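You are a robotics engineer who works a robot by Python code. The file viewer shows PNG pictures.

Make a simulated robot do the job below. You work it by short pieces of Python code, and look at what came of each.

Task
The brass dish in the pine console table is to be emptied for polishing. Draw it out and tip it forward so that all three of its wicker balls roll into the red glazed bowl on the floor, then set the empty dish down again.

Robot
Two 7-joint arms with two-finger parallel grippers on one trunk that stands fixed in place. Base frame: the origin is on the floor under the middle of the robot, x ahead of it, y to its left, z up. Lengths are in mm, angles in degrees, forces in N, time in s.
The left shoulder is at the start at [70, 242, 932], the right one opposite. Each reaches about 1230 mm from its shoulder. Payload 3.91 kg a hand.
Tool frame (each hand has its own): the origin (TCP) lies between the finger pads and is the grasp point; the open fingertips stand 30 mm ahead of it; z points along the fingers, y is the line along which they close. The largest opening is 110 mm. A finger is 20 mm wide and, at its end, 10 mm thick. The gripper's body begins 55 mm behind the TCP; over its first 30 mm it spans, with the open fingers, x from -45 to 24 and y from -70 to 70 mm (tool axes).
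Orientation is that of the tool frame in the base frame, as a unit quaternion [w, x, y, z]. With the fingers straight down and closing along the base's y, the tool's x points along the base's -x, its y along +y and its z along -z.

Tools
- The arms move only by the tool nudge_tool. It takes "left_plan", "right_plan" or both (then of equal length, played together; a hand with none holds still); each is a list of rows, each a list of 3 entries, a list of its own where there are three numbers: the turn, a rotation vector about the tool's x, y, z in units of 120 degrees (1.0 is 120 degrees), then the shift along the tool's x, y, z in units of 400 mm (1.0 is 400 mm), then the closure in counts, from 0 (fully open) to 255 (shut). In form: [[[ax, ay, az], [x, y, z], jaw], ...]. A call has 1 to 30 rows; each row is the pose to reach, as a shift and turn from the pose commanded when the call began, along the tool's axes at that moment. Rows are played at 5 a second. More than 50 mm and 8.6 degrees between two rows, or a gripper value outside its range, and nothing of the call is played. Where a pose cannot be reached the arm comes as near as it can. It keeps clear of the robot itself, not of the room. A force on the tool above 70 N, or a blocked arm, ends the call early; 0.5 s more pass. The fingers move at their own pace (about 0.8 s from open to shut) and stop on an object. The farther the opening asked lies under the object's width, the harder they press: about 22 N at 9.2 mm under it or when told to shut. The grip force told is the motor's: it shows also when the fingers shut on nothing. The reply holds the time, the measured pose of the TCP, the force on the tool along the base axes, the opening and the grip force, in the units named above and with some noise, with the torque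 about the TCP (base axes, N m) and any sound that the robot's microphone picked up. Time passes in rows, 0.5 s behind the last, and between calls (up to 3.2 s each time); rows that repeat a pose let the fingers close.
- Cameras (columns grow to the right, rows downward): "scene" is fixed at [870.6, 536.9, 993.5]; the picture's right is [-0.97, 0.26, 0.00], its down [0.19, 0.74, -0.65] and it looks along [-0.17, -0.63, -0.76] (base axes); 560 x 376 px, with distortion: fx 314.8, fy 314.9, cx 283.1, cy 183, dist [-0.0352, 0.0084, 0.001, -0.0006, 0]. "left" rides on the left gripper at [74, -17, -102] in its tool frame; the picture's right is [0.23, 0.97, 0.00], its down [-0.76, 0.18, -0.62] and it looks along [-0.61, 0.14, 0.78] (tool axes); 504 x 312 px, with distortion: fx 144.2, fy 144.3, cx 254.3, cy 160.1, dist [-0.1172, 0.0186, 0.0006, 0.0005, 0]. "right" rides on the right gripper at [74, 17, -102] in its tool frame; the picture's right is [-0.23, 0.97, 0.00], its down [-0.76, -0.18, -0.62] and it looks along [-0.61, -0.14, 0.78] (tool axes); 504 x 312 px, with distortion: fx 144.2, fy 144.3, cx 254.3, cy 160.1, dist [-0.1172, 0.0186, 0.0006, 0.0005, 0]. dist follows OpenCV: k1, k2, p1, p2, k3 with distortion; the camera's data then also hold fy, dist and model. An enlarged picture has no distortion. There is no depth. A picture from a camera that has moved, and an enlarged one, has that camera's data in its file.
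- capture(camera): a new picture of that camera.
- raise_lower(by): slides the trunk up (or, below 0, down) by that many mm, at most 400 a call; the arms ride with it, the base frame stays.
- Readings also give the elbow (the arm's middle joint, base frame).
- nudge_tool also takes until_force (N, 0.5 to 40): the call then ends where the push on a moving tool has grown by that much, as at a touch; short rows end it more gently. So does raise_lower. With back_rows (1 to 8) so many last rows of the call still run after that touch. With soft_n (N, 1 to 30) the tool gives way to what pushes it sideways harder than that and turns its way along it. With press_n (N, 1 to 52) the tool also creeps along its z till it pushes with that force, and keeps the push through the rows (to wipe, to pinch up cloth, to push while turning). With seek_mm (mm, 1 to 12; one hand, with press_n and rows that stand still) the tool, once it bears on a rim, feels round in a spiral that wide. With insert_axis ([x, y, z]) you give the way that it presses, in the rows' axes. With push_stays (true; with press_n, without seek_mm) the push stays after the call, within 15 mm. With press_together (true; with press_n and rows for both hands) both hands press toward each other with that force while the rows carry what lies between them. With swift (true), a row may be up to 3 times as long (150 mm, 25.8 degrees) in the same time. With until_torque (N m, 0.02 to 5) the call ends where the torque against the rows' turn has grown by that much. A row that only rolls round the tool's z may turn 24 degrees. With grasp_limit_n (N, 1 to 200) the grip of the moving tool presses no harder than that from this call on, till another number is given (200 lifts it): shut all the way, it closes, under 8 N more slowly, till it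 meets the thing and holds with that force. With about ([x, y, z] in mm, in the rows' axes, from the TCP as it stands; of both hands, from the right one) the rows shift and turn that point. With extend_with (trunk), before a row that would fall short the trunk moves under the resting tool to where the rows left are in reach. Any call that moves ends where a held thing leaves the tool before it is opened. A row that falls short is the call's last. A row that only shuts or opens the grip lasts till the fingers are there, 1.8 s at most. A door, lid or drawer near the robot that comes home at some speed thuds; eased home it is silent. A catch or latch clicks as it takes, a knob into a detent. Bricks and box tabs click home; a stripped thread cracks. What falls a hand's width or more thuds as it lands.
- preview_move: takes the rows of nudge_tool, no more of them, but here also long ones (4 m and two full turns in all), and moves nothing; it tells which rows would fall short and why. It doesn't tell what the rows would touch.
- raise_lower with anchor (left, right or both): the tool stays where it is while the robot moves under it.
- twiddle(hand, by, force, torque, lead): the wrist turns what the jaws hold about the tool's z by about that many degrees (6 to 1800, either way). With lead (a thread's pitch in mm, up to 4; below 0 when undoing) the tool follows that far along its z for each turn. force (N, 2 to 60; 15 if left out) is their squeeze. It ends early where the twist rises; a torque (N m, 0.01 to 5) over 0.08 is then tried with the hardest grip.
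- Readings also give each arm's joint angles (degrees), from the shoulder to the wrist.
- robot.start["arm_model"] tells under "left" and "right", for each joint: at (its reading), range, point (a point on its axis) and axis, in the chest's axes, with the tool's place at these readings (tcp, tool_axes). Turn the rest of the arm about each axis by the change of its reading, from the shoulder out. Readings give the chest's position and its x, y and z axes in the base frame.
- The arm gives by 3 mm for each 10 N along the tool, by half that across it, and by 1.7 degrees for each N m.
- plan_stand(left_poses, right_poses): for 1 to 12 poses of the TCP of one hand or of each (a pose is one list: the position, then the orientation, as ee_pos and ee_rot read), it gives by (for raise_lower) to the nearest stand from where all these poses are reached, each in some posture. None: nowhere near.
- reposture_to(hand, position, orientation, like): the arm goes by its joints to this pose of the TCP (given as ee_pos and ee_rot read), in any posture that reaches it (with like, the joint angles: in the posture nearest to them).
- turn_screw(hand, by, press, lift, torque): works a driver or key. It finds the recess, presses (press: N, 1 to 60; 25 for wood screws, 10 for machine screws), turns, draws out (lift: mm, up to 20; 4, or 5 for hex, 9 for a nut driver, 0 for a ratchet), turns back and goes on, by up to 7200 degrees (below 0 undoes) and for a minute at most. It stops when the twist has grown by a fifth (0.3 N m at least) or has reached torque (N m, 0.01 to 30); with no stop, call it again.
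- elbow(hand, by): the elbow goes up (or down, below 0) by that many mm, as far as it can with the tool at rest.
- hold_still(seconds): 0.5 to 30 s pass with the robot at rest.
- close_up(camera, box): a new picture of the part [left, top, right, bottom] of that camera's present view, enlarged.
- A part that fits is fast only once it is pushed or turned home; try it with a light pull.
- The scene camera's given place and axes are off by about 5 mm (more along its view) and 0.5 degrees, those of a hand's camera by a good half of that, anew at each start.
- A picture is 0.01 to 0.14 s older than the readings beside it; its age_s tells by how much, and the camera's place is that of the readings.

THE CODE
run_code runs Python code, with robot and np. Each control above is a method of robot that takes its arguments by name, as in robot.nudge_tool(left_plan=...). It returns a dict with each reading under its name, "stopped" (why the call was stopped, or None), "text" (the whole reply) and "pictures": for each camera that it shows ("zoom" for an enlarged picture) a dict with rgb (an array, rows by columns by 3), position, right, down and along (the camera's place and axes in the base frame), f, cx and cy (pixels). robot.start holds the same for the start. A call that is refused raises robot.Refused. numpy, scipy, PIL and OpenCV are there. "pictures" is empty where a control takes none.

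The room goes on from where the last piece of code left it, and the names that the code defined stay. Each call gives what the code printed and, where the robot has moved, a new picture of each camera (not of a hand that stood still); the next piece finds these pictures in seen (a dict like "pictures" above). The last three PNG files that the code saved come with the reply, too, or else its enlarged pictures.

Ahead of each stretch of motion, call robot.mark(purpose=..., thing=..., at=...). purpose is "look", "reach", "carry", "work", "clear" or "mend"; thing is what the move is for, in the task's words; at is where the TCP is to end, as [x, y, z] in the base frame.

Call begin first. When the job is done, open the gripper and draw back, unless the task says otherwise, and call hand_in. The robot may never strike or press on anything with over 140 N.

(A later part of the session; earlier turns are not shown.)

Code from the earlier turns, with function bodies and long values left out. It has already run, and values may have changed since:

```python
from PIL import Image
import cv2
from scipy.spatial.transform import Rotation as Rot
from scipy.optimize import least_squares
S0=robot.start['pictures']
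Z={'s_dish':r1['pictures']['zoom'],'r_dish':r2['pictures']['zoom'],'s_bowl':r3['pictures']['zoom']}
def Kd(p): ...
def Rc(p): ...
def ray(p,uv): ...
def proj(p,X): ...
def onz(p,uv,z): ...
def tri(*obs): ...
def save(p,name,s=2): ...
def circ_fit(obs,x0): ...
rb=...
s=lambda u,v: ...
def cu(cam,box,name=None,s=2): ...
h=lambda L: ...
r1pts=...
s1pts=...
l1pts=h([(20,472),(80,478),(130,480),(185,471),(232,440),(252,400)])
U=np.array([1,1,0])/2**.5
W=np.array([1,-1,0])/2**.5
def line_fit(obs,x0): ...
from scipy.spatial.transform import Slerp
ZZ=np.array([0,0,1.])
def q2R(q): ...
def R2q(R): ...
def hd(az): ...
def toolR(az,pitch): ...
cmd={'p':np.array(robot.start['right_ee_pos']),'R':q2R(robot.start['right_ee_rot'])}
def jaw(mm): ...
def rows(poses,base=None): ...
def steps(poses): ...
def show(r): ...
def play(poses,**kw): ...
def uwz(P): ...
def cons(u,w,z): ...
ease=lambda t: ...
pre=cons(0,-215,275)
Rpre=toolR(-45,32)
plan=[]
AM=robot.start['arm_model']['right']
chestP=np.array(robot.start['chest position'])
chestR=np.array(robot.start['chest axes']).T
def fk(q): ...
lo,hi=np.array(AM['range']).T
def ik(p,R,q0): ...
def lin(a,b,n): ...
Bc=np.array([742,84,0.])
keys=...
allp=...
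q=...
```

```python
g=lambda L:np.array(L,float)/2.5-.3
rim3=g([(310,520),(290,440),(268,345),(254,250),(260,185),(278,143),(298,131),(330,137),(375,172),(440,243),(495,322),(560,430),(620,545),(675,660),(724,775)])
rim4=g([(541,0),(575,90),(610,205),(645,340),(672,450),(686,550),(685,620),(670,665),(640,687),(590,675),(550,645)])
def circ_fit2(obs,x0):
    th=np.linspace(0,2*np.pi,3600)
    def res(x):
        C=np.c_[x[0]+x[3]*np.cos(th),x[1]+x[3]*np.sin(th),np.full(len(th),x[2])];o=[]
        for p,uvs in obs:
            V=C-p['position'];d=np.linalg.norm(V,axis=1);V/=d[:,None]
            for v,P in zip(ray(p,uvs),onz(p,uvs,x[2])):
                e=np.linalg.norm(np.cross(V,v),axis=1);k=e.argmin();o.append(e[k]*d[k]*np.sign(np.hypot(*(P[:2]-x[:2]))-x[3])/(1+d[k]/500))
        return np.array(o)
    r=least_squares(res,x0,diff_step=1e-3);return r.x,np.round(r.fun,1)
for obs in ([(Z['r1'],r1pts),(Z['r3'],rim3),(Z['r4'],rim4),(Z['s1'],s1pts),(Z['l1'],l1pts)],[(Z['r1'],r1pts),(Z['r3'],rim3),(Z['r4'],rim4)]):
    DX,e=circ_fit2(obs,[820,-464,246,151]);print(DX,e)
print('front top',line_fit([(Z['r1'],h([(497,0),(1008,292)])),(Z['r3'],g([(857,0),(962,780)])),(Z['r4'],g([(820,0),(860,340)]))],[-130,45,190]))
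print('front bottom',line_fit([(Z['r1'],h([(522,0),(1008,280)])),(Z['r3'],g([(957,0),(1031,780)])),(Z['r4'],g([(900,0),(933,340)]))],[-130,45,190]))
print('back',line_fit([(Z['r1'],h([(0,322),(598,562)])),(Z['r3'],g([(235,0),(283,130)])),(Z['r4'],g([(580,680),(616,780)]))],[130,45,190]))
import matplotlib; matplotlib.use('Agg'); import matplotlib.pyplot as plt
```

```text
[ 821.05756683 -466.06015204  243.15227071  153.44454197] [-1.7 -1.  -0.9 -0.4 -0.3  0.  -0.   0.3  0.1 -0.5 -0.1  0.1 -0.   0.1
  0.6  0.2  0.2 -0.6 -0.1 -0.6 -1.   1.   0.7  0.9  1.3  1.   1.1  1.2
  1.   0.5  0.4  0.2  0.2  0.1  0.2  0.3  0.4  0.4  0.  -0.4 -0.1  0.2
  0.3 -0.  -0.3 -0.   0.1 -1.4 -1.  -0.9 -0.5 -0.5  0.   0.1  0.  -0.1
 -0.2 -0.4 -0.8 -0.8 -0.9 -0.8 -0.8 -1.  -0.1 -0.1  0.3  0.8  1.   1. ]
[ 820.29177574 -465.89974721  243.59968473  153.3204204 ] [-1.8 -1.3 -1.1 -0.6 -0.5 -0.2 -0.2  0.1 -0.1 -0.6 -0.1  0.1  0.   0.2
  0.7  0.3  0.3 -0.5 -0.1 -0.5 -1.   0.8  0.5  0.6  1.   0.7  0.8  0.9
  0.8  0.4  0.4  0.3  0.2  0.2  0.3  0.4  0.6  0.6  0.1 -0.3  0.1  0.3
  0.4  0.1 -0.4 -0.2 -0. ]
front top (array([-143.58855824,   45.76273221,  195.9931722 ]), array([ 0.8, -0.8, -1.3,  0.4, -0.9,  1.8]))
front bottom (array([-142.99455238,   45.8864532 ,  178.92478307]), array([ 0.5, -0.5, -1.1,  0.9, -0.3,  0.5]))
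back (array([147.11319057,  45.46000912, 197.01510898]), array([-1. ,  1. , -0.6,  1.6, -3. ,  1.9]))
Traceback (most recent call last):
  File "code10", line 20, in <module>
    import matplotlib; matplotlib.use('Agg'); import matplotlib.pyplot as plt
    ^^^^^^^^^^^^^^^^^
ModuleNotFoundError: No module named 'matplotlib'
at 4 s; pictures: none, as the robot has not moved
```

```python
D0=np.array([820.5,-466,0.])
sil=[(Z['r3'],g([(420,215),(460,255),(510,305),(565,355),(610,403),(660,470),(700,545),(745,630),(780,705),(805,778)]),(255,0,0)),
     (Z['r4'],g([(635,0),(668,120),(695,230),(716,330),(723,410),(718,480),(705,540),(695,590)]),(0,160,0)),
     (Z['l1'],h([(140,0),(175,55),(210,120),(240,190),(260,260)]),(0,0,255))]
img=np.full((640,1200,3),255,np.uint8)
px=lambda r,z:(int((r-40)*8),int((260-z)*8))
for rr in range(40,190,10): cv2.line(img,px(rr,180),px(rr,260),(220,220,220));cv2.putText(img,str(rr),px(rr,181),0,.4,(0,0,0))
for zz in range(180,260,10): cv2.line(img,px(40,zz),px(190,zz),(220,220,220));cv2.putText(img,str(zz),px(40,zz),0,.4,(0,0,0))
zs=np.arange(190,250,1.);env=[]
for p,uv,c in sil:
    for a in uv:
        rr=np.array([np.linalg.norm((onz(p,a,z)-D0)[:2]) for z in zs]);env.append(rr)
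        cv2.polylines(img,[np.array([px(*k) for k in zip(rr,zs)])],False,c,1,cv2.LINE_AA)
env=np.min(env,0);print([(z,round(e,1)) for z,e in zip(zs[::2].tolist(),env[::2].tolist())])
save(img,'a.png',1)
print(tri((Z['r2'],g((539,343))),(Z['r1'],h((343,353))),(Z['s1'],h((557,295)))),tri((Z['r4'],g((413,300))),(Z['r1'],h((545,383)))))
```

```text
[(190.0, 77.9), (192.0, 81.6), (194.0, 85.4), (196.0, 89.2), (198.0, 93.0), (200.0, 96.8), (202.0, 100.6), (204.0, 104.3), (206.0, 108.1), (208.0, 111.9), (210.0, 115.7), (212.0, 119.4), (214.0, 123.0), (216.0, 126.7), (218.0, 130.1), (220.0, 132.3), (222.0, 133.8), (224.0, 135.4), (226.0, 137.2), (228.0, 139.2), (230.0, 141.4), (232.0, 143.2), (234.0, 145.1), (236.0, 147.1), (238.0, 149.1), (240.0, 151.0), (242.0, 153.1), (244.0, 155.4), (246.0, 158.0), (248.0, 160.7)]
(array([ 797.80144308, -528.41467121,  245.69288139]), [np.float64(3.7951661633910025), np.float64(3.1902094716730787), np.float64(1.0981439544425886)]) (array([ 842.2857624 , -438.21769187,  241.24820018]), [np.float64(1.9227769257865557), np.float64(1.9227769257866716)])
at 4 s; pictures: a.png
```

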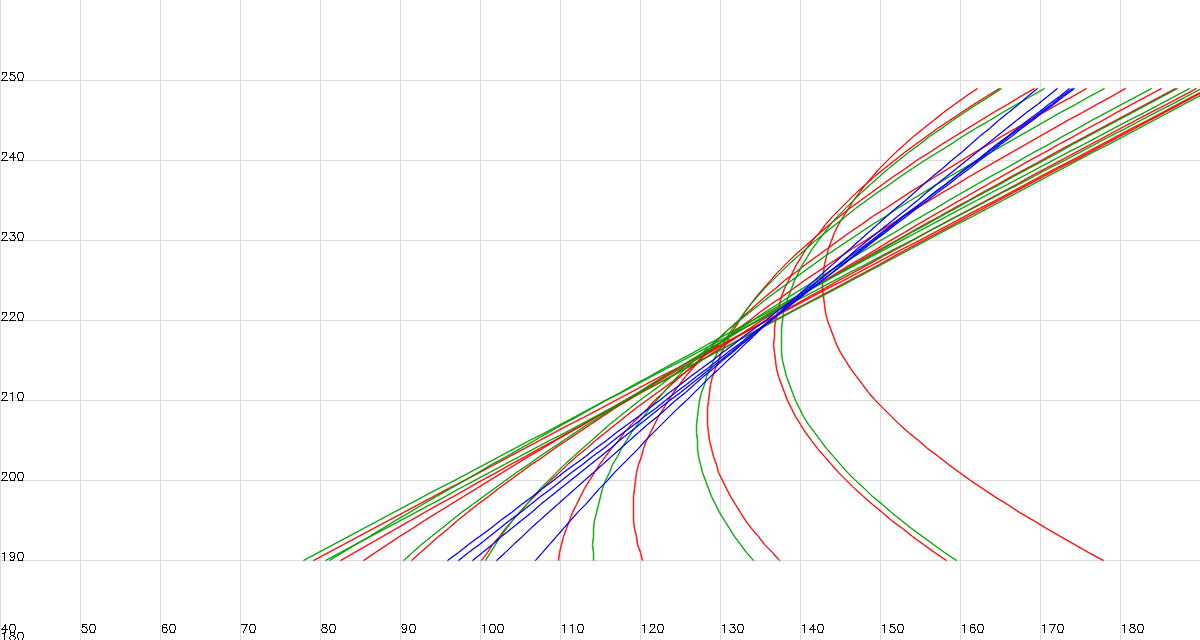

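```python
camT=np.array([74,17,-102.])
p0=S0['right'];R0=q2R(robot.start['right_ee_rot'])
RcT=R0.inv().as_matrix()@Rc(p0);print(RcT.T, R0.inv().apply(p0['position']-robot.start['right_ee_pos']))
def tcp_of(p):
    R=Rot.from_matrix(Rc(p)@RcT.T);return p['position']-R.apply(camT),R
for k in('r2','r3','r4'):
    tp,tR=tcp_of(Z[k]);print(tp,tp-cmd['p'],np.degrees((cmd['R'].inv()*tR).as_rotvec()))
c=robot.capture(camera='right');print(c['text'])
def overlay(p,sets,name,s=2.5):
    im=cv2.resize(p['rgb'],None,fx=s,fy=s,interpolation=cv2.INTER_CUBIC).copy()
    for X,col in sets:
        uv=(proj(p,np.array(X))+.5)*s-.5
        cv2.polylines(im,[np.round(uv).astype(np.int32)],False,col,1,cv2.LINE_AA)
    Image.fromarray(im).save(name)
sets=[]
for sg in(-1,1):
    y=22.1*sg
    sets.append((tp+tR.apply([[10,y,-30],[10,y,30],[-10,y,30],[-10,y,-30]]),(255,255,0)))
    sets.append((tp+tR.apply([[10,y,30],[10,y+10*sg,30],[10,y+10*sg,10]]),(0,255,0)))
overlay(Z['r4'],sets,'a.png')
```

```text
[[-0.23038834  0.97308622 -0.00191378]
 [-0.75918743 -0.18094317 -0.62524317]
 [-0.60886108 -0.14263032  0.78046968]] [  74.2372149    17.99627443 -102.00372557]
[ 669.08008471 -312.37817372  277.20507444] [ 0.60804266 -0.40613167  2.20507444] [ 0.23017085  0.18167703 -0.01855609]
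[ 669.08008471 -312.37817372  277.20507444] [ 0.60804266 -0.40613167  2.20507444] [ 0.23017085  0.18167703 -0.01855609]
[ 669.08008471 -312.37817372  277.20507444] [ 0.60804266 -0.40613167  2.20507444] [ 0.23017085  0.18167703 -0.01855609]
taken
at 4 s; pictures: a.png
```

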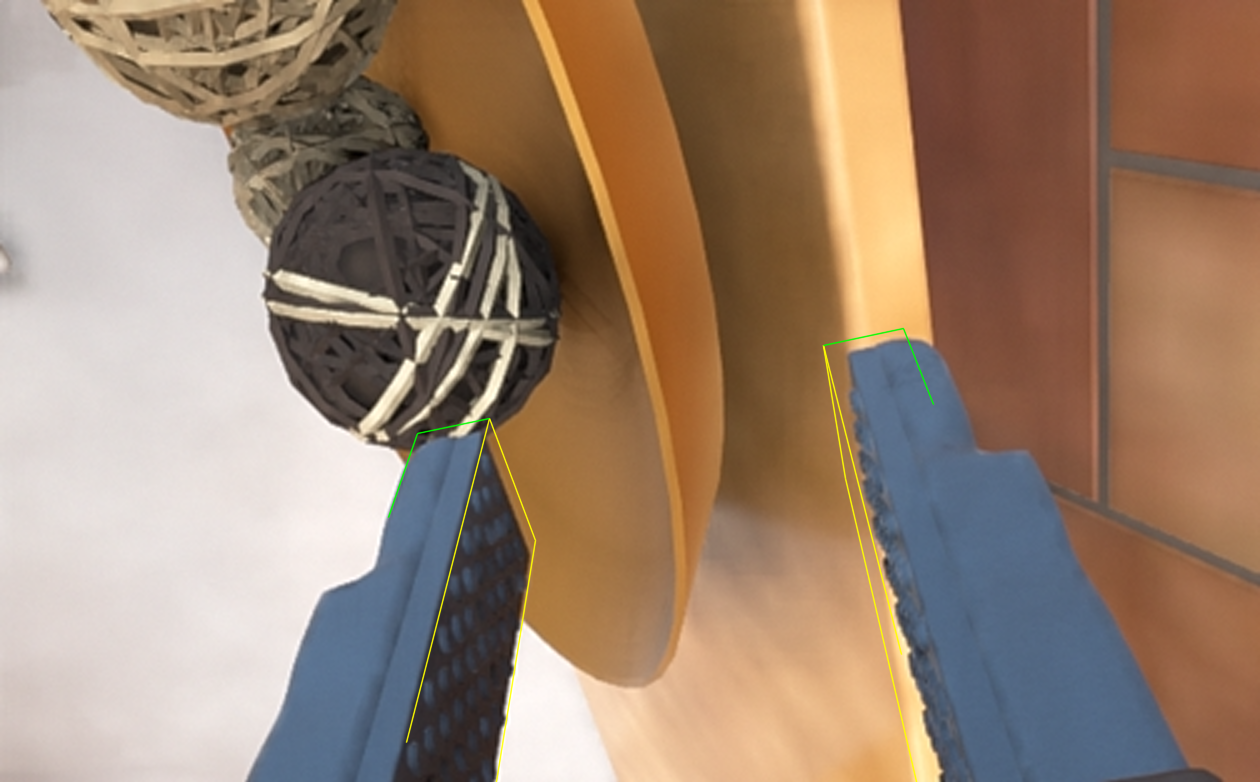

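```python
PG=38;Rg=toolR(-45,PG)
def dn(d,n,p=PG):
    a=np.radians(p);rr=-np.cos(a)*d-np.sin(a)*n;z=-np.sin(a)*d+np.cos(a)*n
    return cons(0,-rr,z)
off=np.array([0.3,0,2.2])
path=[(-333,90),(-324,95),(-313,99),(-301,100.5),(-289,100.5),(-277,100.5),(-266,100.5),(-257,100.5)]
plan=[(dn(d,n)-off,toolR(-45,min(PG,32+2*(i+1))),jaw(max(17,44-9*(i+1)))) for i,(d,n) in enumerate(path)]
print(steps(plan),plan[-1][0])
robot.mark(purpose='reach',thing='brass dish',at=list(map(float,plan[-1][0])))
r=play(plan,until_force=5)
Z['r5']=cu('right',[190,85,310,180],'a.png',2.5)
```

```text
(np.float64(12.09338662244781), np.float64(1.9999999999999984)) [ 720.7491185 -366.5491185  235.2200799]
t 8.0
stopped None
right_ee_pos [720.6, -367.1, 237.3]
right_ee_rot [0.168, -0.342, 0.83, -0.408]
right_ft_force [0.2, 0.3, 0.5]
right_torque [0.0, -0.02, 0.01]
right_width 17.2
right_gripper_force 0.0
right_joint angles [31.4, 42.7, -72.3, 90.1, -6.9, -79.7, 21.7]
right_elbow [297.2, -581.6, 578.4]
chest position [8.0, -1.7, 932.6]
at 8 s; pictures: scene, right, a.png
```

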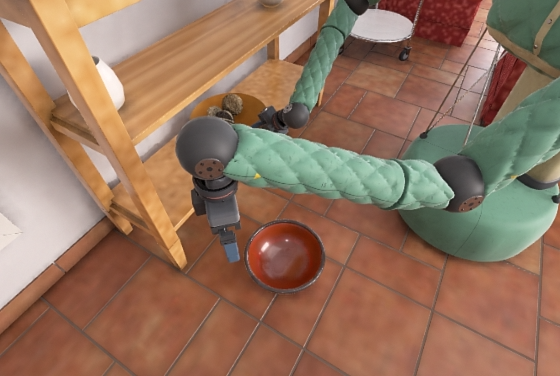

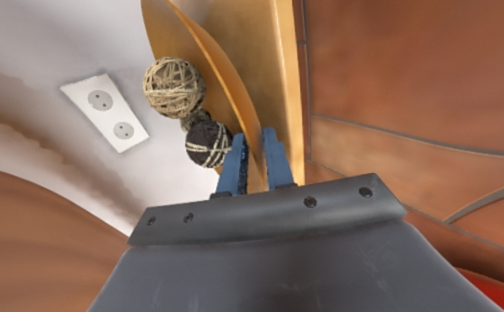

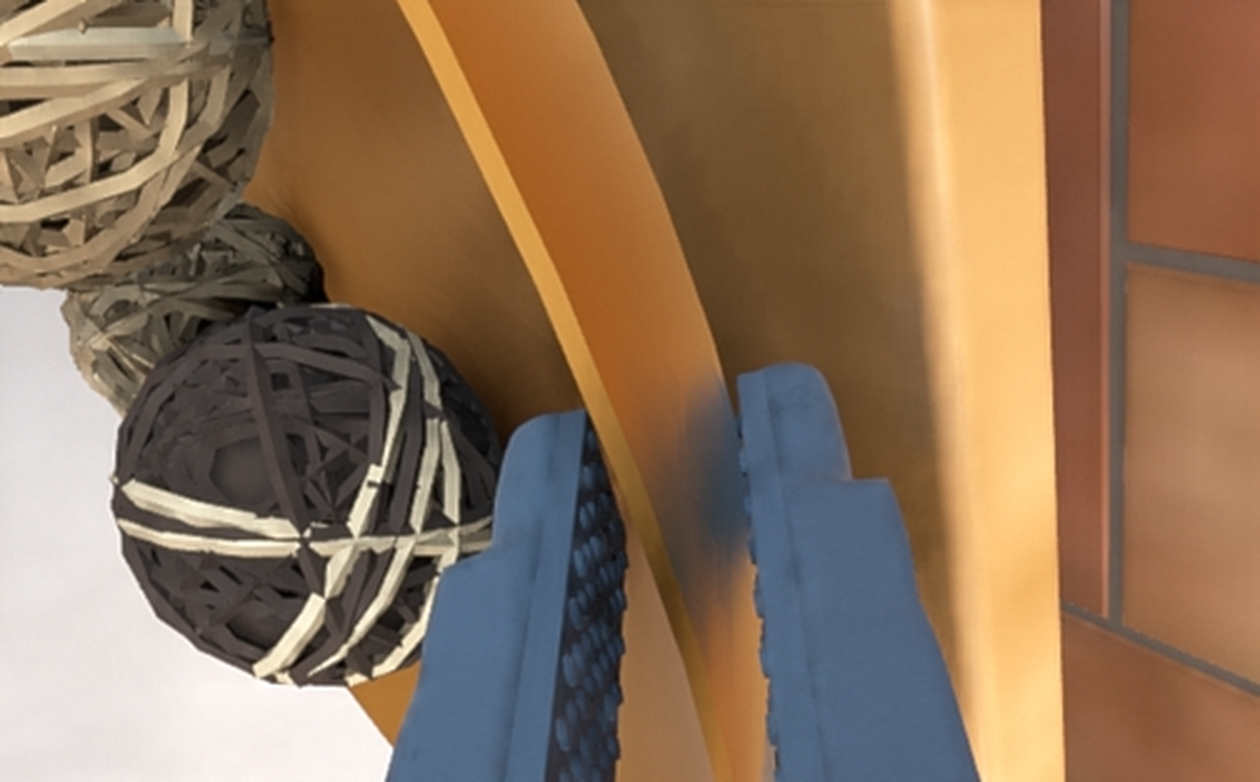

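```python
Gp=cmd['p'].copy()
robot.mark(purpose='reach',thing='brass dish',at=list(map(float,Gp)))
r=play([(Gp,Rg,255)]*2)
S2=r['pictures']
robot.mark(purpose='carry',thing='brass dish',at=list(map(float,Gp+ZZ*18)))
r=play([(Gp+ZZ*z,Rg,255) for z in (2,6,11,16,18)])
Z['r6']=cu('right',[110,0,330,200],'a.png',2.5)
Z['r7']=cu('right',[190,85,310,195],'b.png',2.5)
Z['s7']=cu('scene',[180,70,300,150],'c.png',2)
```

```text
t 8.9
stopped None
right_ee_pos [721.1, -365.9, 237.7]
right_ee_rot [0.168, -0.342, 0.831, -0.405]
right_ft_force [-0.1, -0.4, 0.6]
right_torque [0.02, 0.0, 0.04]
right_width 11.9
right_gripper_force 0.0
right_joint angles [31.5, 42.8, -72.1, 90.3, -6.4, -79.6, 21.4]
right_elbow [293.9, -582.1, 577.4]
chest position [8.0, -1.7, 932.6]
t 10.5
stopped None
right_ee_pos [721.0, -365.0, 254.7]
right_ee_rot [0.166, -0.342, 0.832, -0.404]
right_ft_force [-0.4, -0.6, -4.8]
right_torque [0.32, 0.46, 0.01]
right_width 4.2
right_gripper_force 21.5
right_joint angles [32.3, 43.8, -72.3, 92.4, -5.3, -81.0, 20.8]
right_elbow [302.7, -592.2, 587.9]
chest position [6.9, -2.9, 931.1]
at 10 s; pictures: scene, right, a.png, b.png, c.png
```

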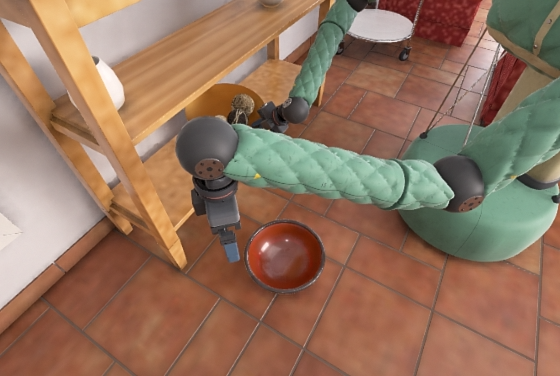

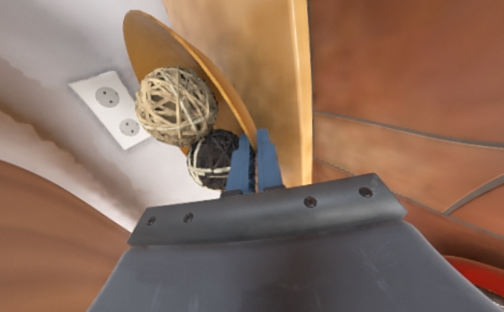

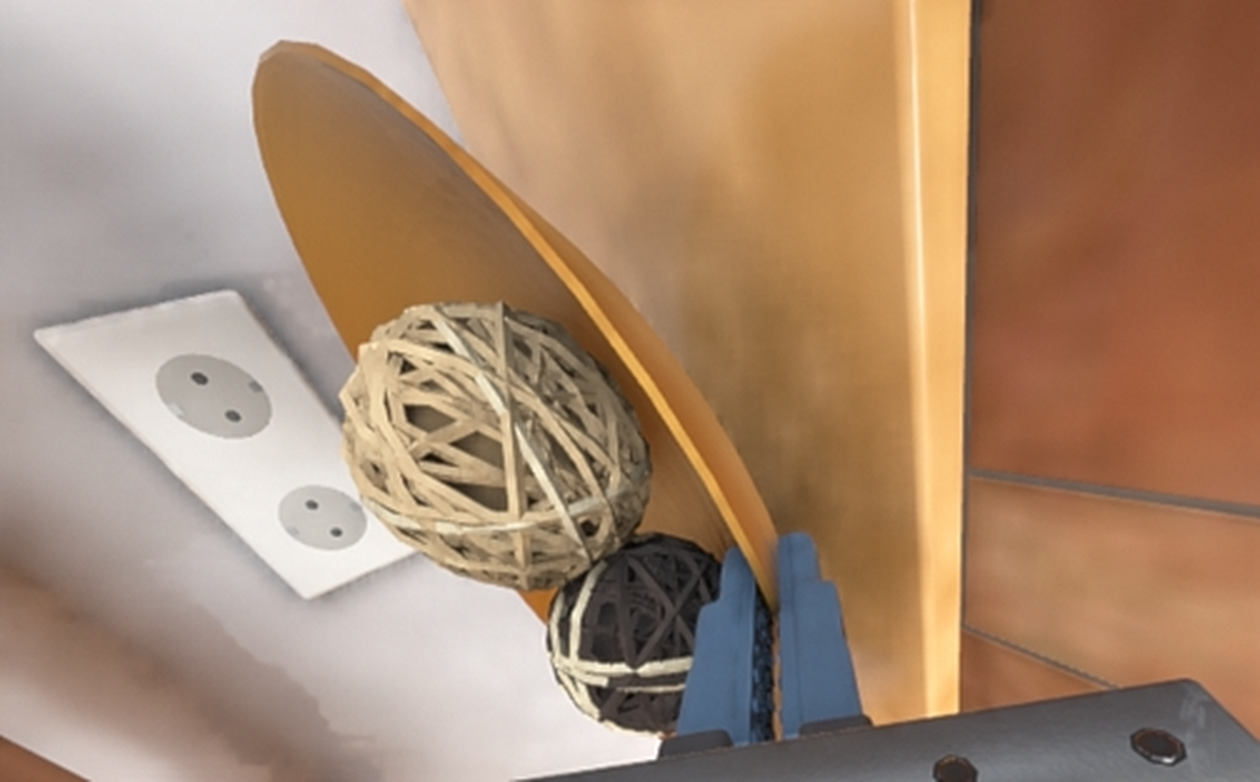

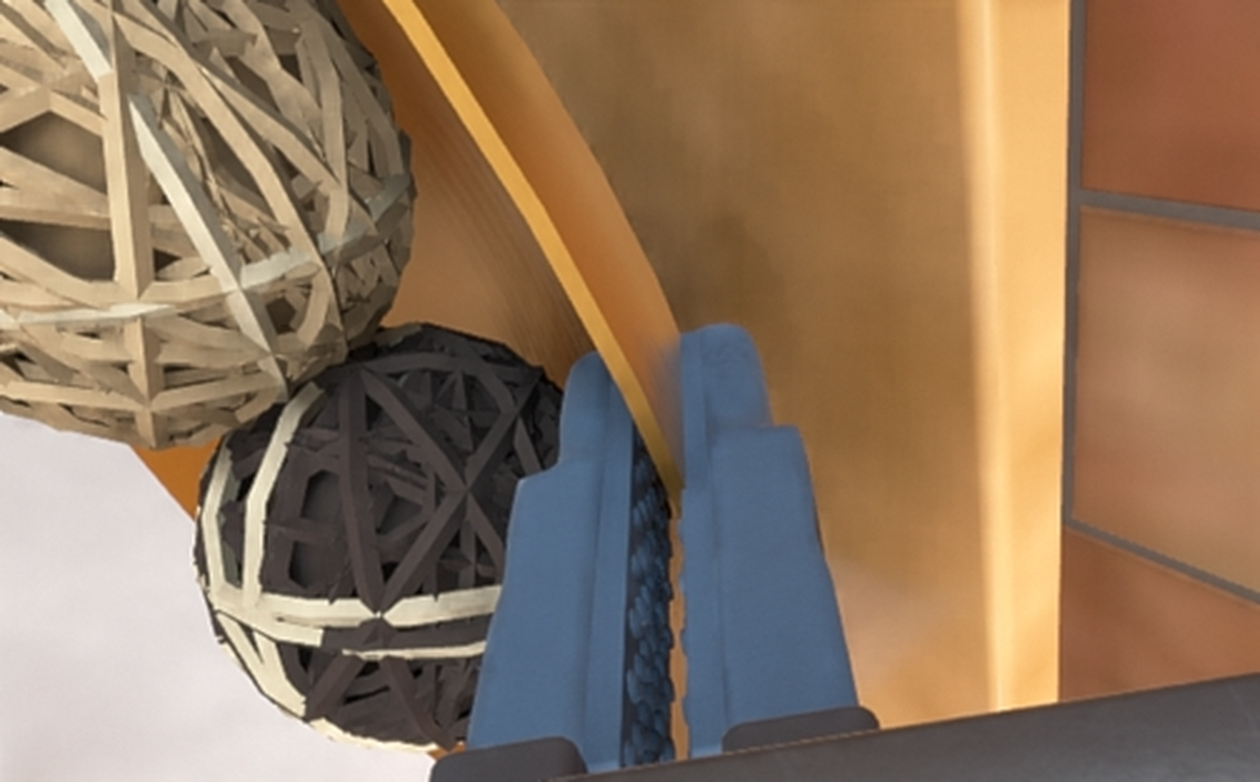

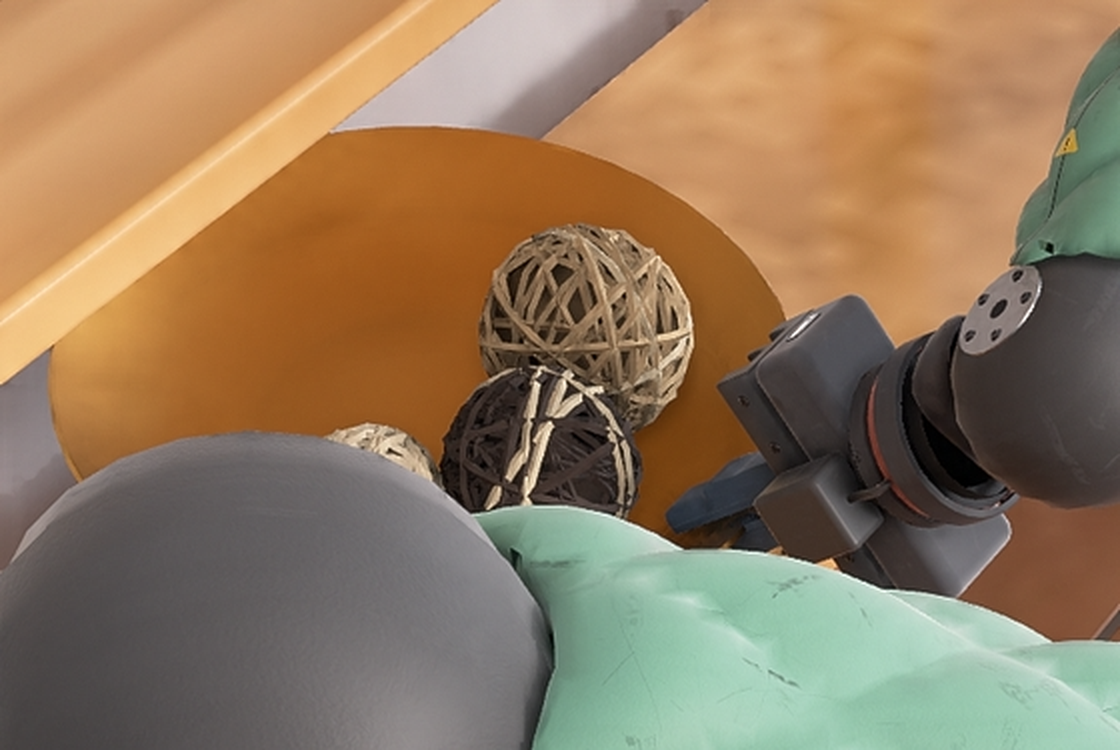

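```python
rim6=g([(352,352),(320,285),(290,215),(262,140),(252,92),(260,58),(281,41),(315,43),(370,74),(430,121),(490,183),(550,252),(610,332),(670,417),(720,497),(750,555),(535,605)])
rim7=g([(415,0),(480,100),(545,205),(605,322),(665,440),(140,458),(190,512)])
rims=h([(78,480),(55,430),(50,380),(56,345),(340,131),(430,125),(530,137),(620,165),(700,212),(755,265),(785,315)])
def fit_dish(obs,tp,tR,x0,RAD=153.4):
    th=np.linspace(0,2*np.pi,2881)
    def geo(x):
        Rd=tR*toolR(0,0).inv()*Rot.from_euler('yx',[-x[3],x[4]],degrees=True) if 0 else tR*toolR(0,x[3]).inv()*Rot.from_euler('x',x[4],degrees=True)
        return tp+tR.apply(x[:3]),Rd
    def res(x):
        c,Rd=geo(x);C=c+Rd.apply(np.c_[RAD*np.cos(th),RAD*np.sin(th),0*th]);o=[]
        for p,uvs,wt in obs:
            V=C-p['position'];d=np.linalg.norm(V,axis=1);V/=d[:,None]
            for v in ray(p,uvs):
                k=(V[:-1]@v).argmax();n=np.cross(V[k],V[k+1]);n/=np.linalg.norm(n);o.append(wt*(n@v)*d[k])
        return np.array(o)
    r=least_squares(res,x0);return r.x,np.round(r.fun,1),geo(r.x)
tp,tR=tcp_of(Z['r6'])
for obs in ([(Z['r6'],rim6,1),(Z['r7'],rim7,1)],[(Z['r6'],rim6,1),(Z['r7'],rim7,1),(Z['s7'],rims,.3)]):
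    X,e,(c,Rd)=fit_dish(obs,tp,tR,[0,-110,90,48,0]);print(np.round(X,1),e,'centre',np.round(uwz(c),1),'normal(u,w,z)',np.round([Rd.apply(ZZ)@k for k in(U,W,ZZ)],3))
print(np.degrees((cmd['R'].inv()*tR).as_rotvec()),tp-cmd['p'])
print('near rim in tool',tR.inv().apply(c+Rd.apply([-153.4,0,0])-tp))
for a,b in [(g((500,450)),h((586,330))),(g((648,635)),h((541,467)))]:
    P,e=tri((Z['r6'],a),(Z['s7'],b));print(np.round(Rd.inv().apply(P-c)),e)
for P,px_ in [((798,-528,246),125/2),((842,-438,241),118/2),((873,-500,238),88/2)]:
    print('r',px_/Z['s1']['f']*((np.array(P)-Z['s1']['position'])@Z['s1']['along']))
Z['lb']=cu('left',[170,0,280,75],'a.png',2.5)
Z['sb']=cu('scene',[235,210,340,300],'b.png',2.5)
```

```text
[ -13.6 -103.3   86.4   46.5   -1.7] [ 1.1 -0.4 -0.9 -0.1  0.4 -0.  -0.1  0.1 -0.   0.2 -0.2 -0.2 -0.6 -0.5
 -0.4 -0.8 -2.3  0.7  0.6  0.7  0.1  0.1  1.7  0.4] centre [ 14.3  -9.4 284.1] normal(u,w,z) [ 0.034 -0.148  0.988]
[ -13.5 -103.8   87.4   46.6   -1.7] [ 1.2 -0.2 -0.7  0.2  0.8  0.4  0.3  0.4  0.   0.2 -0.2 -0.3 -0.7 -0.5
 -0.4 -0.8 -2.3  0.7  0.6  0.6  0.1  0.1  1.7  0.4 -0.8 -0.5 -0.6 -0.8
 -0.4 -0.5 -0.8 -1.1 -1.6 -2.1 -2.5] centre [ 14.3  -8.3 283.9] normal(u,w,z) [ 0.033 -0.15   0.988]
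[-0.02163288  0.31664778  0.00363983] [0.82837176 1.22308381 2.79714425]
near rim in tool [-13.53447965   7.7413296  -17.87180303]
[-29. -58.   0.] [np.float64(3.1100165577964636), np.float64(3.1100165577964267)]
[-61.  18.  -2.] [np.float64(1.1578608954035585), np.float64(1.1578608954036218)]
r 42.35539697183481
r 38.064401834264935
r 29.247037586150757
at 10 s; pictures: a.png, b.png
```

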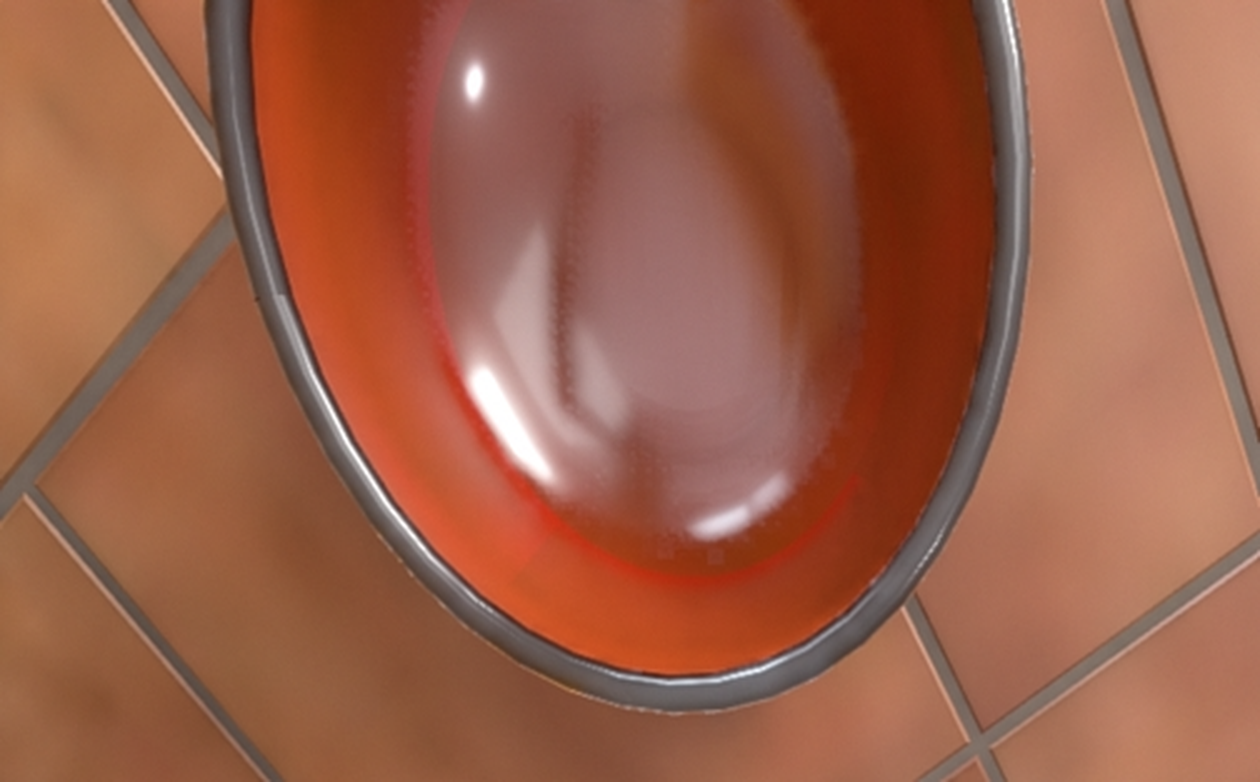

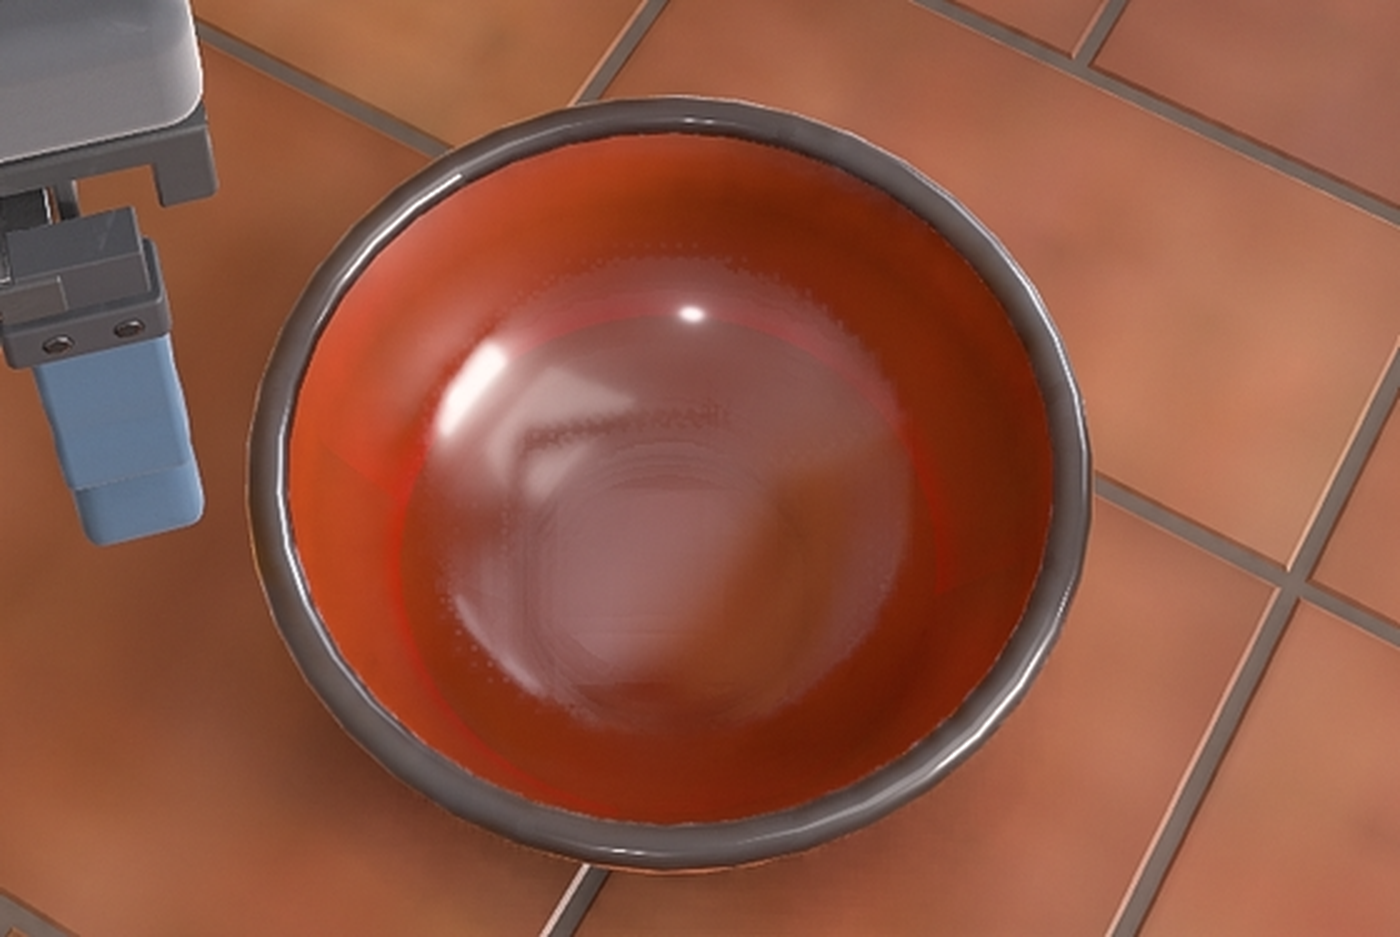

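```python
lbp=g([(228,20),(240,170),(278,305),(335,437),(415,555),(510,643),(610,688),(700,694),(780,676),(860,627),(925,545),(985,400),(1012,230),(1005,80)])
sbp=g([(268,470),(280,385),(332,283),(420,193),(540,135),(680,115),(810,141),(930,205),(1020,300),(1068,430),(1062,570),(1010,690),(900,787),(770,836),(660,847),(540,826),(410,757),(320,660),(278,560)])
print(circ_fit([(Z['lb'],lbp),(Z['sb'],sbp)],[740,80,100,120]))
for z in (80,90,100,110,120):
    o=[]
    for p,uv in [(Z['lb'],lbp),(Z['sb'],sbp),(S0['right'],rb)]:
        P=onz(p,uv,z);rr=least_squares(lambda x:np.hypot(P[:,0]-x[0],P[:,1]-x[1])-x[2],[740,80,120]);o.append(np.round(rr.x,1))
    print(z,o)
# floor grout crossings as a check between cameras
print(onz(S0['scene'],s(652,805),0),onz(S0['left'],s(663,175),0))
print(onz(Z['sb'],g((1295,582)),0),onz(S0['right'],s(963,85),0))
print(onz(S0['scene'],s(900,587),0),onz(S0['right'],s(903,4),0))
```

```text
(array([746.85256137,  85.87498953, 105.80205365, 120.33462914]), array([-2.1, -1. , -1.4, -0.5,  0.7,  2.2,  1.9,  0.9,  1.2,  1.4,  0.1,
       -1.5, -1.8, -2.3, -0.5,  0.1, -0.4,  0.4,  0.2,  0.8, -0.1,  0.2,
        1.1,  0.6,  0.8,  2.2,  1.1, -0.3, -0.4, -0.9, -1.3, -0.8, -0.8]))
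80 [array([746.6,  81.1, 124.9]), array([742.4,  72.7, 124. ]), array([744.9, 102.2, 134.2])]
90 [array([747.9,  83.1, 122.6]), array([743.8,  77.8, 122.7]), array([740.8,  94. , 131.7])]
100 [array([749.2,  85.1, 120.2]), array([745.2,  82.9, 121.3]), array([736.6,  85.8, 129.3])]
110 [array([750.5,  87.1, 117.8]), array([746.6,  88. , 119.9]), array([732.4,  77.6, 126.8])]
120 [array([751.8,  89.1, 115.5]), array([748. ,  93. , 118.6]), array([728.3,  69.4, 124.3])]
[861.0723247  233.86099144   0.        ] [860.66887214 238.55122363   0.        ]
[5.46058680e+02 1.29217005e+02 1.13686838e-13] [537.31702882 137.55756292   0.        ]
[446.79294058  28.35356352   0.        ] [434.21721158  31.66767725   0.        ]
at 10 s; pictures: none, as the robot has not moved
```

```python
Bc=np.array([745,85,0.])
XD=X.copy()
def RdT(): return toolR(0,XD[3]).inv()*Rot.from_euler('x',XD[4],degrees=True)
off=np.array([0.5,0.7,2.5])
def dishR(az,tilt): return Rot.from_euler('ZY',[az,tilt],degrees=True)
def tool_for(c,Rd):
    R=Rd*RdT().inv();return c-R.apply(XD[:3])-off,R
prof=[(0,-46),(40,-46),(70,-46),(93,-45),(105,-39),(118,-32),(130,-25),(138,-16.5),(146,-8),(154,0)]
pr=np.arange(0,155,2.);pz=np.interp(pr,*zip(*prof))
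ths=np.radians(np.arange(0,360,3))
under=np.array([[a*np.cos(t),a*np.sin(t),b] for a,b in zip(pr,pz) for t in ths])
def bowl_clear(c,Rd):
    P=c+Rd.apply(under);rr=np.linalg.norm((P-Bc)[:,:2],axis=1)
    return (np.hypot(rr-120,np.maximum(P[:,2]-101,0))-6).min()
def pour(az,tilt,back,z):
    Rd=dishR(az,tilt);return Bc-hd(az)*back+ZZ*z-Rd.apply([153.4,0,0]),Rd
for tilt in (0,10,20,30,40,47,55,62):
    print(tilt,[(z,round(float(bowl_clear(*pour(30,tilt,52,z))))) for z in (175,160,150,140,130,120,115,110)])
for uv in (s(195,70),s(345,0)):
    v=ray(S0['scene'],uv);o=S0['scene']['position'];t=(-140-uwz(o)[1])/(v@W);print('apron',uwz(o+v*t))
print('leg',uwz([1063,-17,0]),uwz([1085,4,0]))
c0=c.copy()
def carry_plan(AZ,N=26):
    cE,_=pour(AZ,0,52,175)
    P=np.array([c0,c0-W*260+U*10,cE-hd(AZ)*30+np.array([0,-170,120]),cE])
    out=[];dp=[]
    Rd0=cmd['R']*RdT();e0=Rd0.as_euler('ZYX',degrees=True)
    for i in range(1,N+1):
        t=ease(i/N);b=np.array([(1-t)**3,3*t*(1-t)**2,3*t*t*(1-t),t**3])@P
        k=1-ease(min(1,i/14))
        Rd=Rot.from_euler('ZYX',[e0[0]+(AZ-e0[0])*t**1.2,e0[1]*k,e0[2]*k],degrees=True)
        out.append((*tool_for(b,Rd),255));dp.append((b,Rd))
    return out,dp
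for AZ in (22,35,48):
    plan,dp=carry_plan(AZ);print(AZ,steps(plan))
    q=np.array(r['right_joint angles'])
    pp=[pour(AZ,t,52,175-t) for t in range(5,61,5)]
    for i,((p,R,j),(b,Rd_)) in enumerate(zip(plan+[(*tool_for(*k),255) for k in pp],dp+pp)):
        q,e=ik(p,R,q)
        if i%4==1:
            P=uwz(b+Rd_.apply(under));m=P[:,1]>-165
            print(i,np.round(q),round(e,1),'elbow',np.round(uwz(fk(q)[2][3])),'wrist',np.round(fk(q)[2][5]),'dish',np.round(b),'lowest over shelf',np.round(P[m,2].min()) if m.any() else None)
```

```text
0 [(175, 23), (160, 8), (150, -2), (140, -6), (130, -6), (120, -6), (115, -6), (110, -6)]
10 [(175, 34), (160, 19), (150, 9), (140, -1), (130, -6), (120, -6), (115, -6), (110, -6)]
20 [(175, 47), (160, 32), (150, 22), (140, 12), (130, 2), (120, -6), (115, -6), (110, -6)]
30 [(175, 59), (160, 44), (150, 34), (140, 24), (130, 14), (120, 4), (115, -1), (110, -6)]
40 [(175, 69), (160, 54), (150, 44), (140, 35), (130, 25), (120, 15), (115, 10), (110, 5)]
47 [(175, 75), (160, 60), (150, 51), (140, 41), (130, 32), (120, 22), (115, 18), (110, 13)]
55 [(175, 80), (160, 66), (150, 57), (140, 48), (130, 39), (120, 30), (115, 25), (110, 21)]
62 [(175, 84), (160, 70), (150, 61), (140, 52), (130, 43), (120, 35), (115, 30), (110, 26)]
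apron [ 472.5037375  -140.          781.88716228]
apron [ 346.7936248  -140.          784.20475627]
leg [ 488.96433919 -146.01755032    0.        ] [ 519.36993078 -145.31044353    0.        ]
22 (np.float64(30.210750823422114), np.float64(4.110476152857086))
1 [ 32.  44. -73.  93.  -5. -81.  21.] 0.0 elbow [-456. -282.  584.] wrist [ 605. -254.  373.] dish [ 816. -441.  284.] lowest over shelf 226.0
5 [ 29.  45. -75. 102.  -7. -83.  21.] 0.0 elbow [-481. -290.  581.] wrist [ 531. -216.  387.] dish [ 756. -378.  284.] lowest over shelf 232.0
9 [ 26.  47. -80. 113. -11. -82.  18.] 0.0 elbow [-510. -301.  578.] wrist [ 424. -180.  402.] dish [ 671. -288.  282.] lowest over shelf 238.0
13 [ 23.  47. -87. 118. -18. -78.  14.] 0.0 elbow [-523. -313.  571.] wrist [ 333. -157.  397.] dish [ 597. -194.  270.] lowest over shelf None
17 [ 24.  45. -93. 116. -23. -69.   7.] 0.0 elbow [-508. -321.  558.] wrist [ 293. -140.  365.] dish [ 557. -102.  238.] lowest over shelf None
21 [ 26.  41. -97. 110. -24. -59.   2.] 0.0 elbow [-471. -325.  542.] wrist [ 301. -120.  324.] dish [551. -25. 196.] lowest over shelf None
25 [ 28.  39. -98. 106. -24. -55.   0.] 0.0 elbow [-447. -328.  534.] wrist [ 314. -108.  303.] dish [555.   8. 175.] lowest over shelf None
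29 [ 39.  39. -99. 115.  11. -65. -15.] 0.0 elbow [-399. -275.  583.] wrist [379. -82. 418.] dish [563.  12. 207.] lowest over shelf None
33 [ 48.  35. -95. 114.  44. -77. -25.] 0.0 elbow [-326. -247.  621.] wrist [483. -40. 502.] dish [588.  21. 234.] lowest over shelf None
37 [ 54.  27. -90. 102.  70. -89. -35.] 0.0 elbow [-238. -250.  643.] wrist [613.  12. 541.] dish [626.  37. 248.] lowest over shelf None
35 (np.float64(27.597126477115612), np.float64(4.90803122729204))
1 [ 32.  44. -73.  93.  -5. -81.  21.] 0.0 elbow [-456. -281.  584.] wrist [ 605. -254.  373.] dish [ 816. -441.  284.] lowest over shelf 226.0
5 [ 29.  46. -75. 102.  -7. -81.  20.] 0.0 elbow [-485. -288.  585.] wrist [ 529. -223.  387.] dish [ 758. -380.  284.] lowest over shelf 232.0
9 [ 26.  50. -80. 113. -11. -78.  17.] 0.0 elbow [-526. -293.  595.] wrist [ 424. -207.  402.] dish [ 678. -300.  282.] lowest over shelf 238.0
13 [ 25.  53. -87. 118. -18. -68.  11.] 0.0 elbow [-554. -293.  608.] wrist [ 345. -214.  397.] dish [ 611. -220.  270.] lowest over shelf None
17 [ 26.  52. -93. 115. -23. -54.   3.] 0.0 elbow [-548. -290.  609.] wrist [ 324. -222.  365.] dish [ 578. -140.  238.] lowest over shelf None
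21 [ 30.  48. -97. 108. -23. -42.  -4.] 0.0 elbow [-507. -285.  595.] wrist [ 349. -211.  324.] dish [574. -67. 196.] lowest over shelf None
25 [ 32.  46. -99. 104. -22. -37.  -7.] 0.0 elbow [-478. -284.  586.] wrist [ 368. -200.  303.] dish [577. -33. 175.] lowest over shelf None
29 [  50.   44. -109.  114.   17.  -51.  -25.] 0.0 elbow [-405. -221.  660.] wrist [ 426. -160.  418.] dish [584. -28. 207.] lowest over shelf None
33 [  62.   38. -109.  113.   51.  -65.  -37.] 0.0 elbow [-312. -197.  711.] wrist [517. -96. 502.] dish [606. -12. 234.] lowest over shelf None
37 [  68.   28. -106.  101.   77.  -80.  -47.] 0.0 elbow [-209. -211.  733.] wrist [632. -15. 541.] dish [640.  11. 248.] lowest over shelf None
48 (np.float64(25.270725101653646), np.float64(5.705586301727))
1 [ 32.  44. -73.  93.  -5. -80.  21.] 0.0 elbow [-457. -281.  584.] wrist [ 604. -254.  373.] dish [ 816. -441.  284.] lowest over shelf 226.0
5 [ 29.  47. -75. 102.  -7. -80.  20.] 0.0 elbow [-490. -286.  589.] wrist [ 528. -230.  387.] dish [ 759. -382.  284.] lowest over shelf 232.0
9 [ 27.  52. -81. 113. -11. -73.  15.] 0.0 elbow [-539. -285.  611.] wrist [ 428. -232.  402.] dish [ 686. -310.  282.] lowest over shelf 237.0
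13 [ 26.  57. -87. 117. -17. -58.   7.] 0.0 elbow [-576. -278.  642.] wrist [ 365. -266.  397.] dish [ 631. -243.  270.] lowest over shelf 243.0
17 [ 30.  58. -93. 112. -20. -39.  -3.] 0.0 elbow [-569. -267.  654.] wrist [ 369. -295.  365.] dish [ 607. -173.  238.] lowest over shelf None
21 [ 37.  53. -99. 104. -19. -25. -12.] 0.0 elbow [-515. -253.  643.] wrist [ 415. -290.  324.] dish [ 605. -102.  196.] lowest over shelf None
25 [  40.   49. -103.   99.  -17.  -19.  -15.] 0.0 elbow [-476. -247.  635.] wrist [ 442. -277.  303.] dish [608. -68. 175.] lowest over shelf None
29 [  69.   43. -129.  109.   23.  -33.  -30.] 0.0 elbow [-351. -175.  759.] wrist [ 489. -226.  418.] dish [614. -61. 207.] lowest over shelf None
33 [  84.   31. -136.  110.   60.  -44.  -43.] 0.0 elbow [-218. -174.  854.] wrist [ 564. -142.  502.] dish [632. -41. 234.] lowest over shelf None
37 [  87.   20. -132.   99.   90.  -62.  -59.] 0.0 elbow [-119. -212.  879.] wrist [658. -38. 541.] dish [659. -11. 248.] lowest over shelf None
at 10 s; pictures: none, as the robot has not moved
```

```python
for z in (150,200,250,300):
    P=onz(S0['scene'],np.array([s(1005,395),s(1040,345),s(1100,314),s(1170,311)]),z);print(z,np.round(np.hypot(P[:,0],P[:,1])))
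AZ=22
def carry_plan(AZ,N=28):
    cE,_=pour(AZ,3,52,176)
    P=np.array([c0,c0-W*230+U*20,cE+np.array([22,-170,110]),cE])
    out=[];dp=[]
    Rd0=cmd['R']*RdT();e0=Rd0.as_euler('ZYX',degrees=True)
    for i in range(1,N+1):
        t=ease(i/N);b=np.array([(1-t)**3,3*t*(1-t)**2,3*t*t*(1-t),t**3])@P
        k=1-ease(min(1,i/14))
        Rd=Rot.from_euler('ZYX',[e0[0]+(AZ-e0[0])*t**1.0,e0[1]*k+3*ease(max(0,(i-18)/(N-18))),e0[2]*k],degrees=True)
        out.append((*tool_for(b,Rd),255));dp.append((b,Rd))
    return out,dp
plan,dp=carry_plan(AZ);print(steps(plan))
q=np.array(r['right_joint angles'])
for i,((p,R,j),(b,Rd_)) in enumerate(zip(plan,dp)):
    q,e=ik(p,R,q)
    if i%3==0:
        P=uwz(b+Rd_.apply(under));m=P[:,1]>-165;wr=fk(q)[2][5]
        print(i,'wrist',np.round(wr),round(np.hypot(*wr[:2])),'dish',np.round(b),np.round(P[m,2].min()) if m.any() else None,'bowl',round(bowl_clear(b,Rd_)))
print(robot.preview_move(right_plan=rows(plan))['text'])
```

```text
150 [273. 275. 301. 318.]
200 [285. 256. 250. 248.]
250 [307. 253. 212. 183.]
300 [337. 267. 196. 134.]
(np.float64(25.069119460342673), np.float64(3.5855075154823264))
0 wrist [ 613. -260.  371.] 665 dish [ 823. -448.  284.] 225.0 bowl 306
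3 wrist [ 581. -248.  379.] 631 dish [ 801. -421.  284.] 228.0 bowl 283
6 wrist [ 523. -229.  391.] 571 dish [ 759. -372.  284.] 234.0 bowl 247
9 wrist [ 457. -209.  403.] 502 dish [ 708. -309.  283.] 238.0 bowl 207
12 wrist [ 396. -189.  405.] 439 dish [ 658. -241.  278.] 242.0 bowl 170
15 wrist [ 348. -171.  394.] 388 dish [ 615. -173.  266.] None bowl 135
18 wrist [ 321. -152.  373.] 355 dish [ 584. -107.  245.] None bowl 100
21 wrist [ 314. -131.  351.] 340 dish [566. -50. 218.] None bowl 66
24 wrist [ 318. -113.  333.] 337 dish [557.  -8. 194.] None bowl 38
27 wrist [ 321. -105.  325.] 338 dish [555.   8. 184.] None bowl 27
every row is in reach
at 10 s; pictures: scene
```

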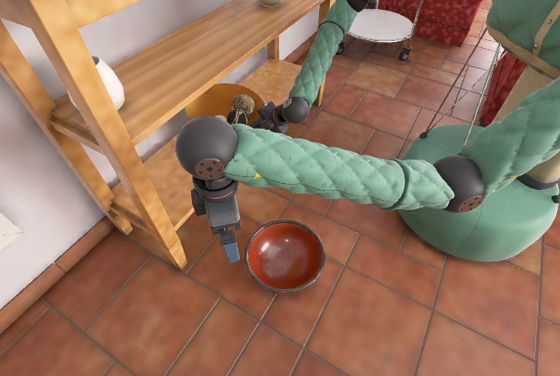

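```python
robot.mark(purpose='carry',thing='brass dish',at=list(map(float,plan[-1][0])))
r=play(plan)
Z['r8']=cu('right',[110,0,330,200],'a.png',2.5)
Z['s8']=cu('scene',[230,160,420,300],'b.png',2)
Z['l8']=cu('left',[130,0,300,90],'c.png',2.5)
```

```text
t 16.7
stopped None
right_ee_pos [432.9, -55.1, 180.5]
right_ee_rot [-0.292, 0.774, -0.531, 0.183]
right_ft_force [-0.2, 0.8, -4.3]
right_torque [-0.33, 0.57, 0.0]
right_width 4.1
right_gripper_force 21.9
right_joint angles [27.9, 39.2, -96.9, 108.8, -18.9, -56.9, -4.1]
right_elbow [273.7, -555.3, 540.0]
chest position [7.9, -1.6, 931.9]
at 17 s; pictures: scene, right, a.png, b.png, c.png
```

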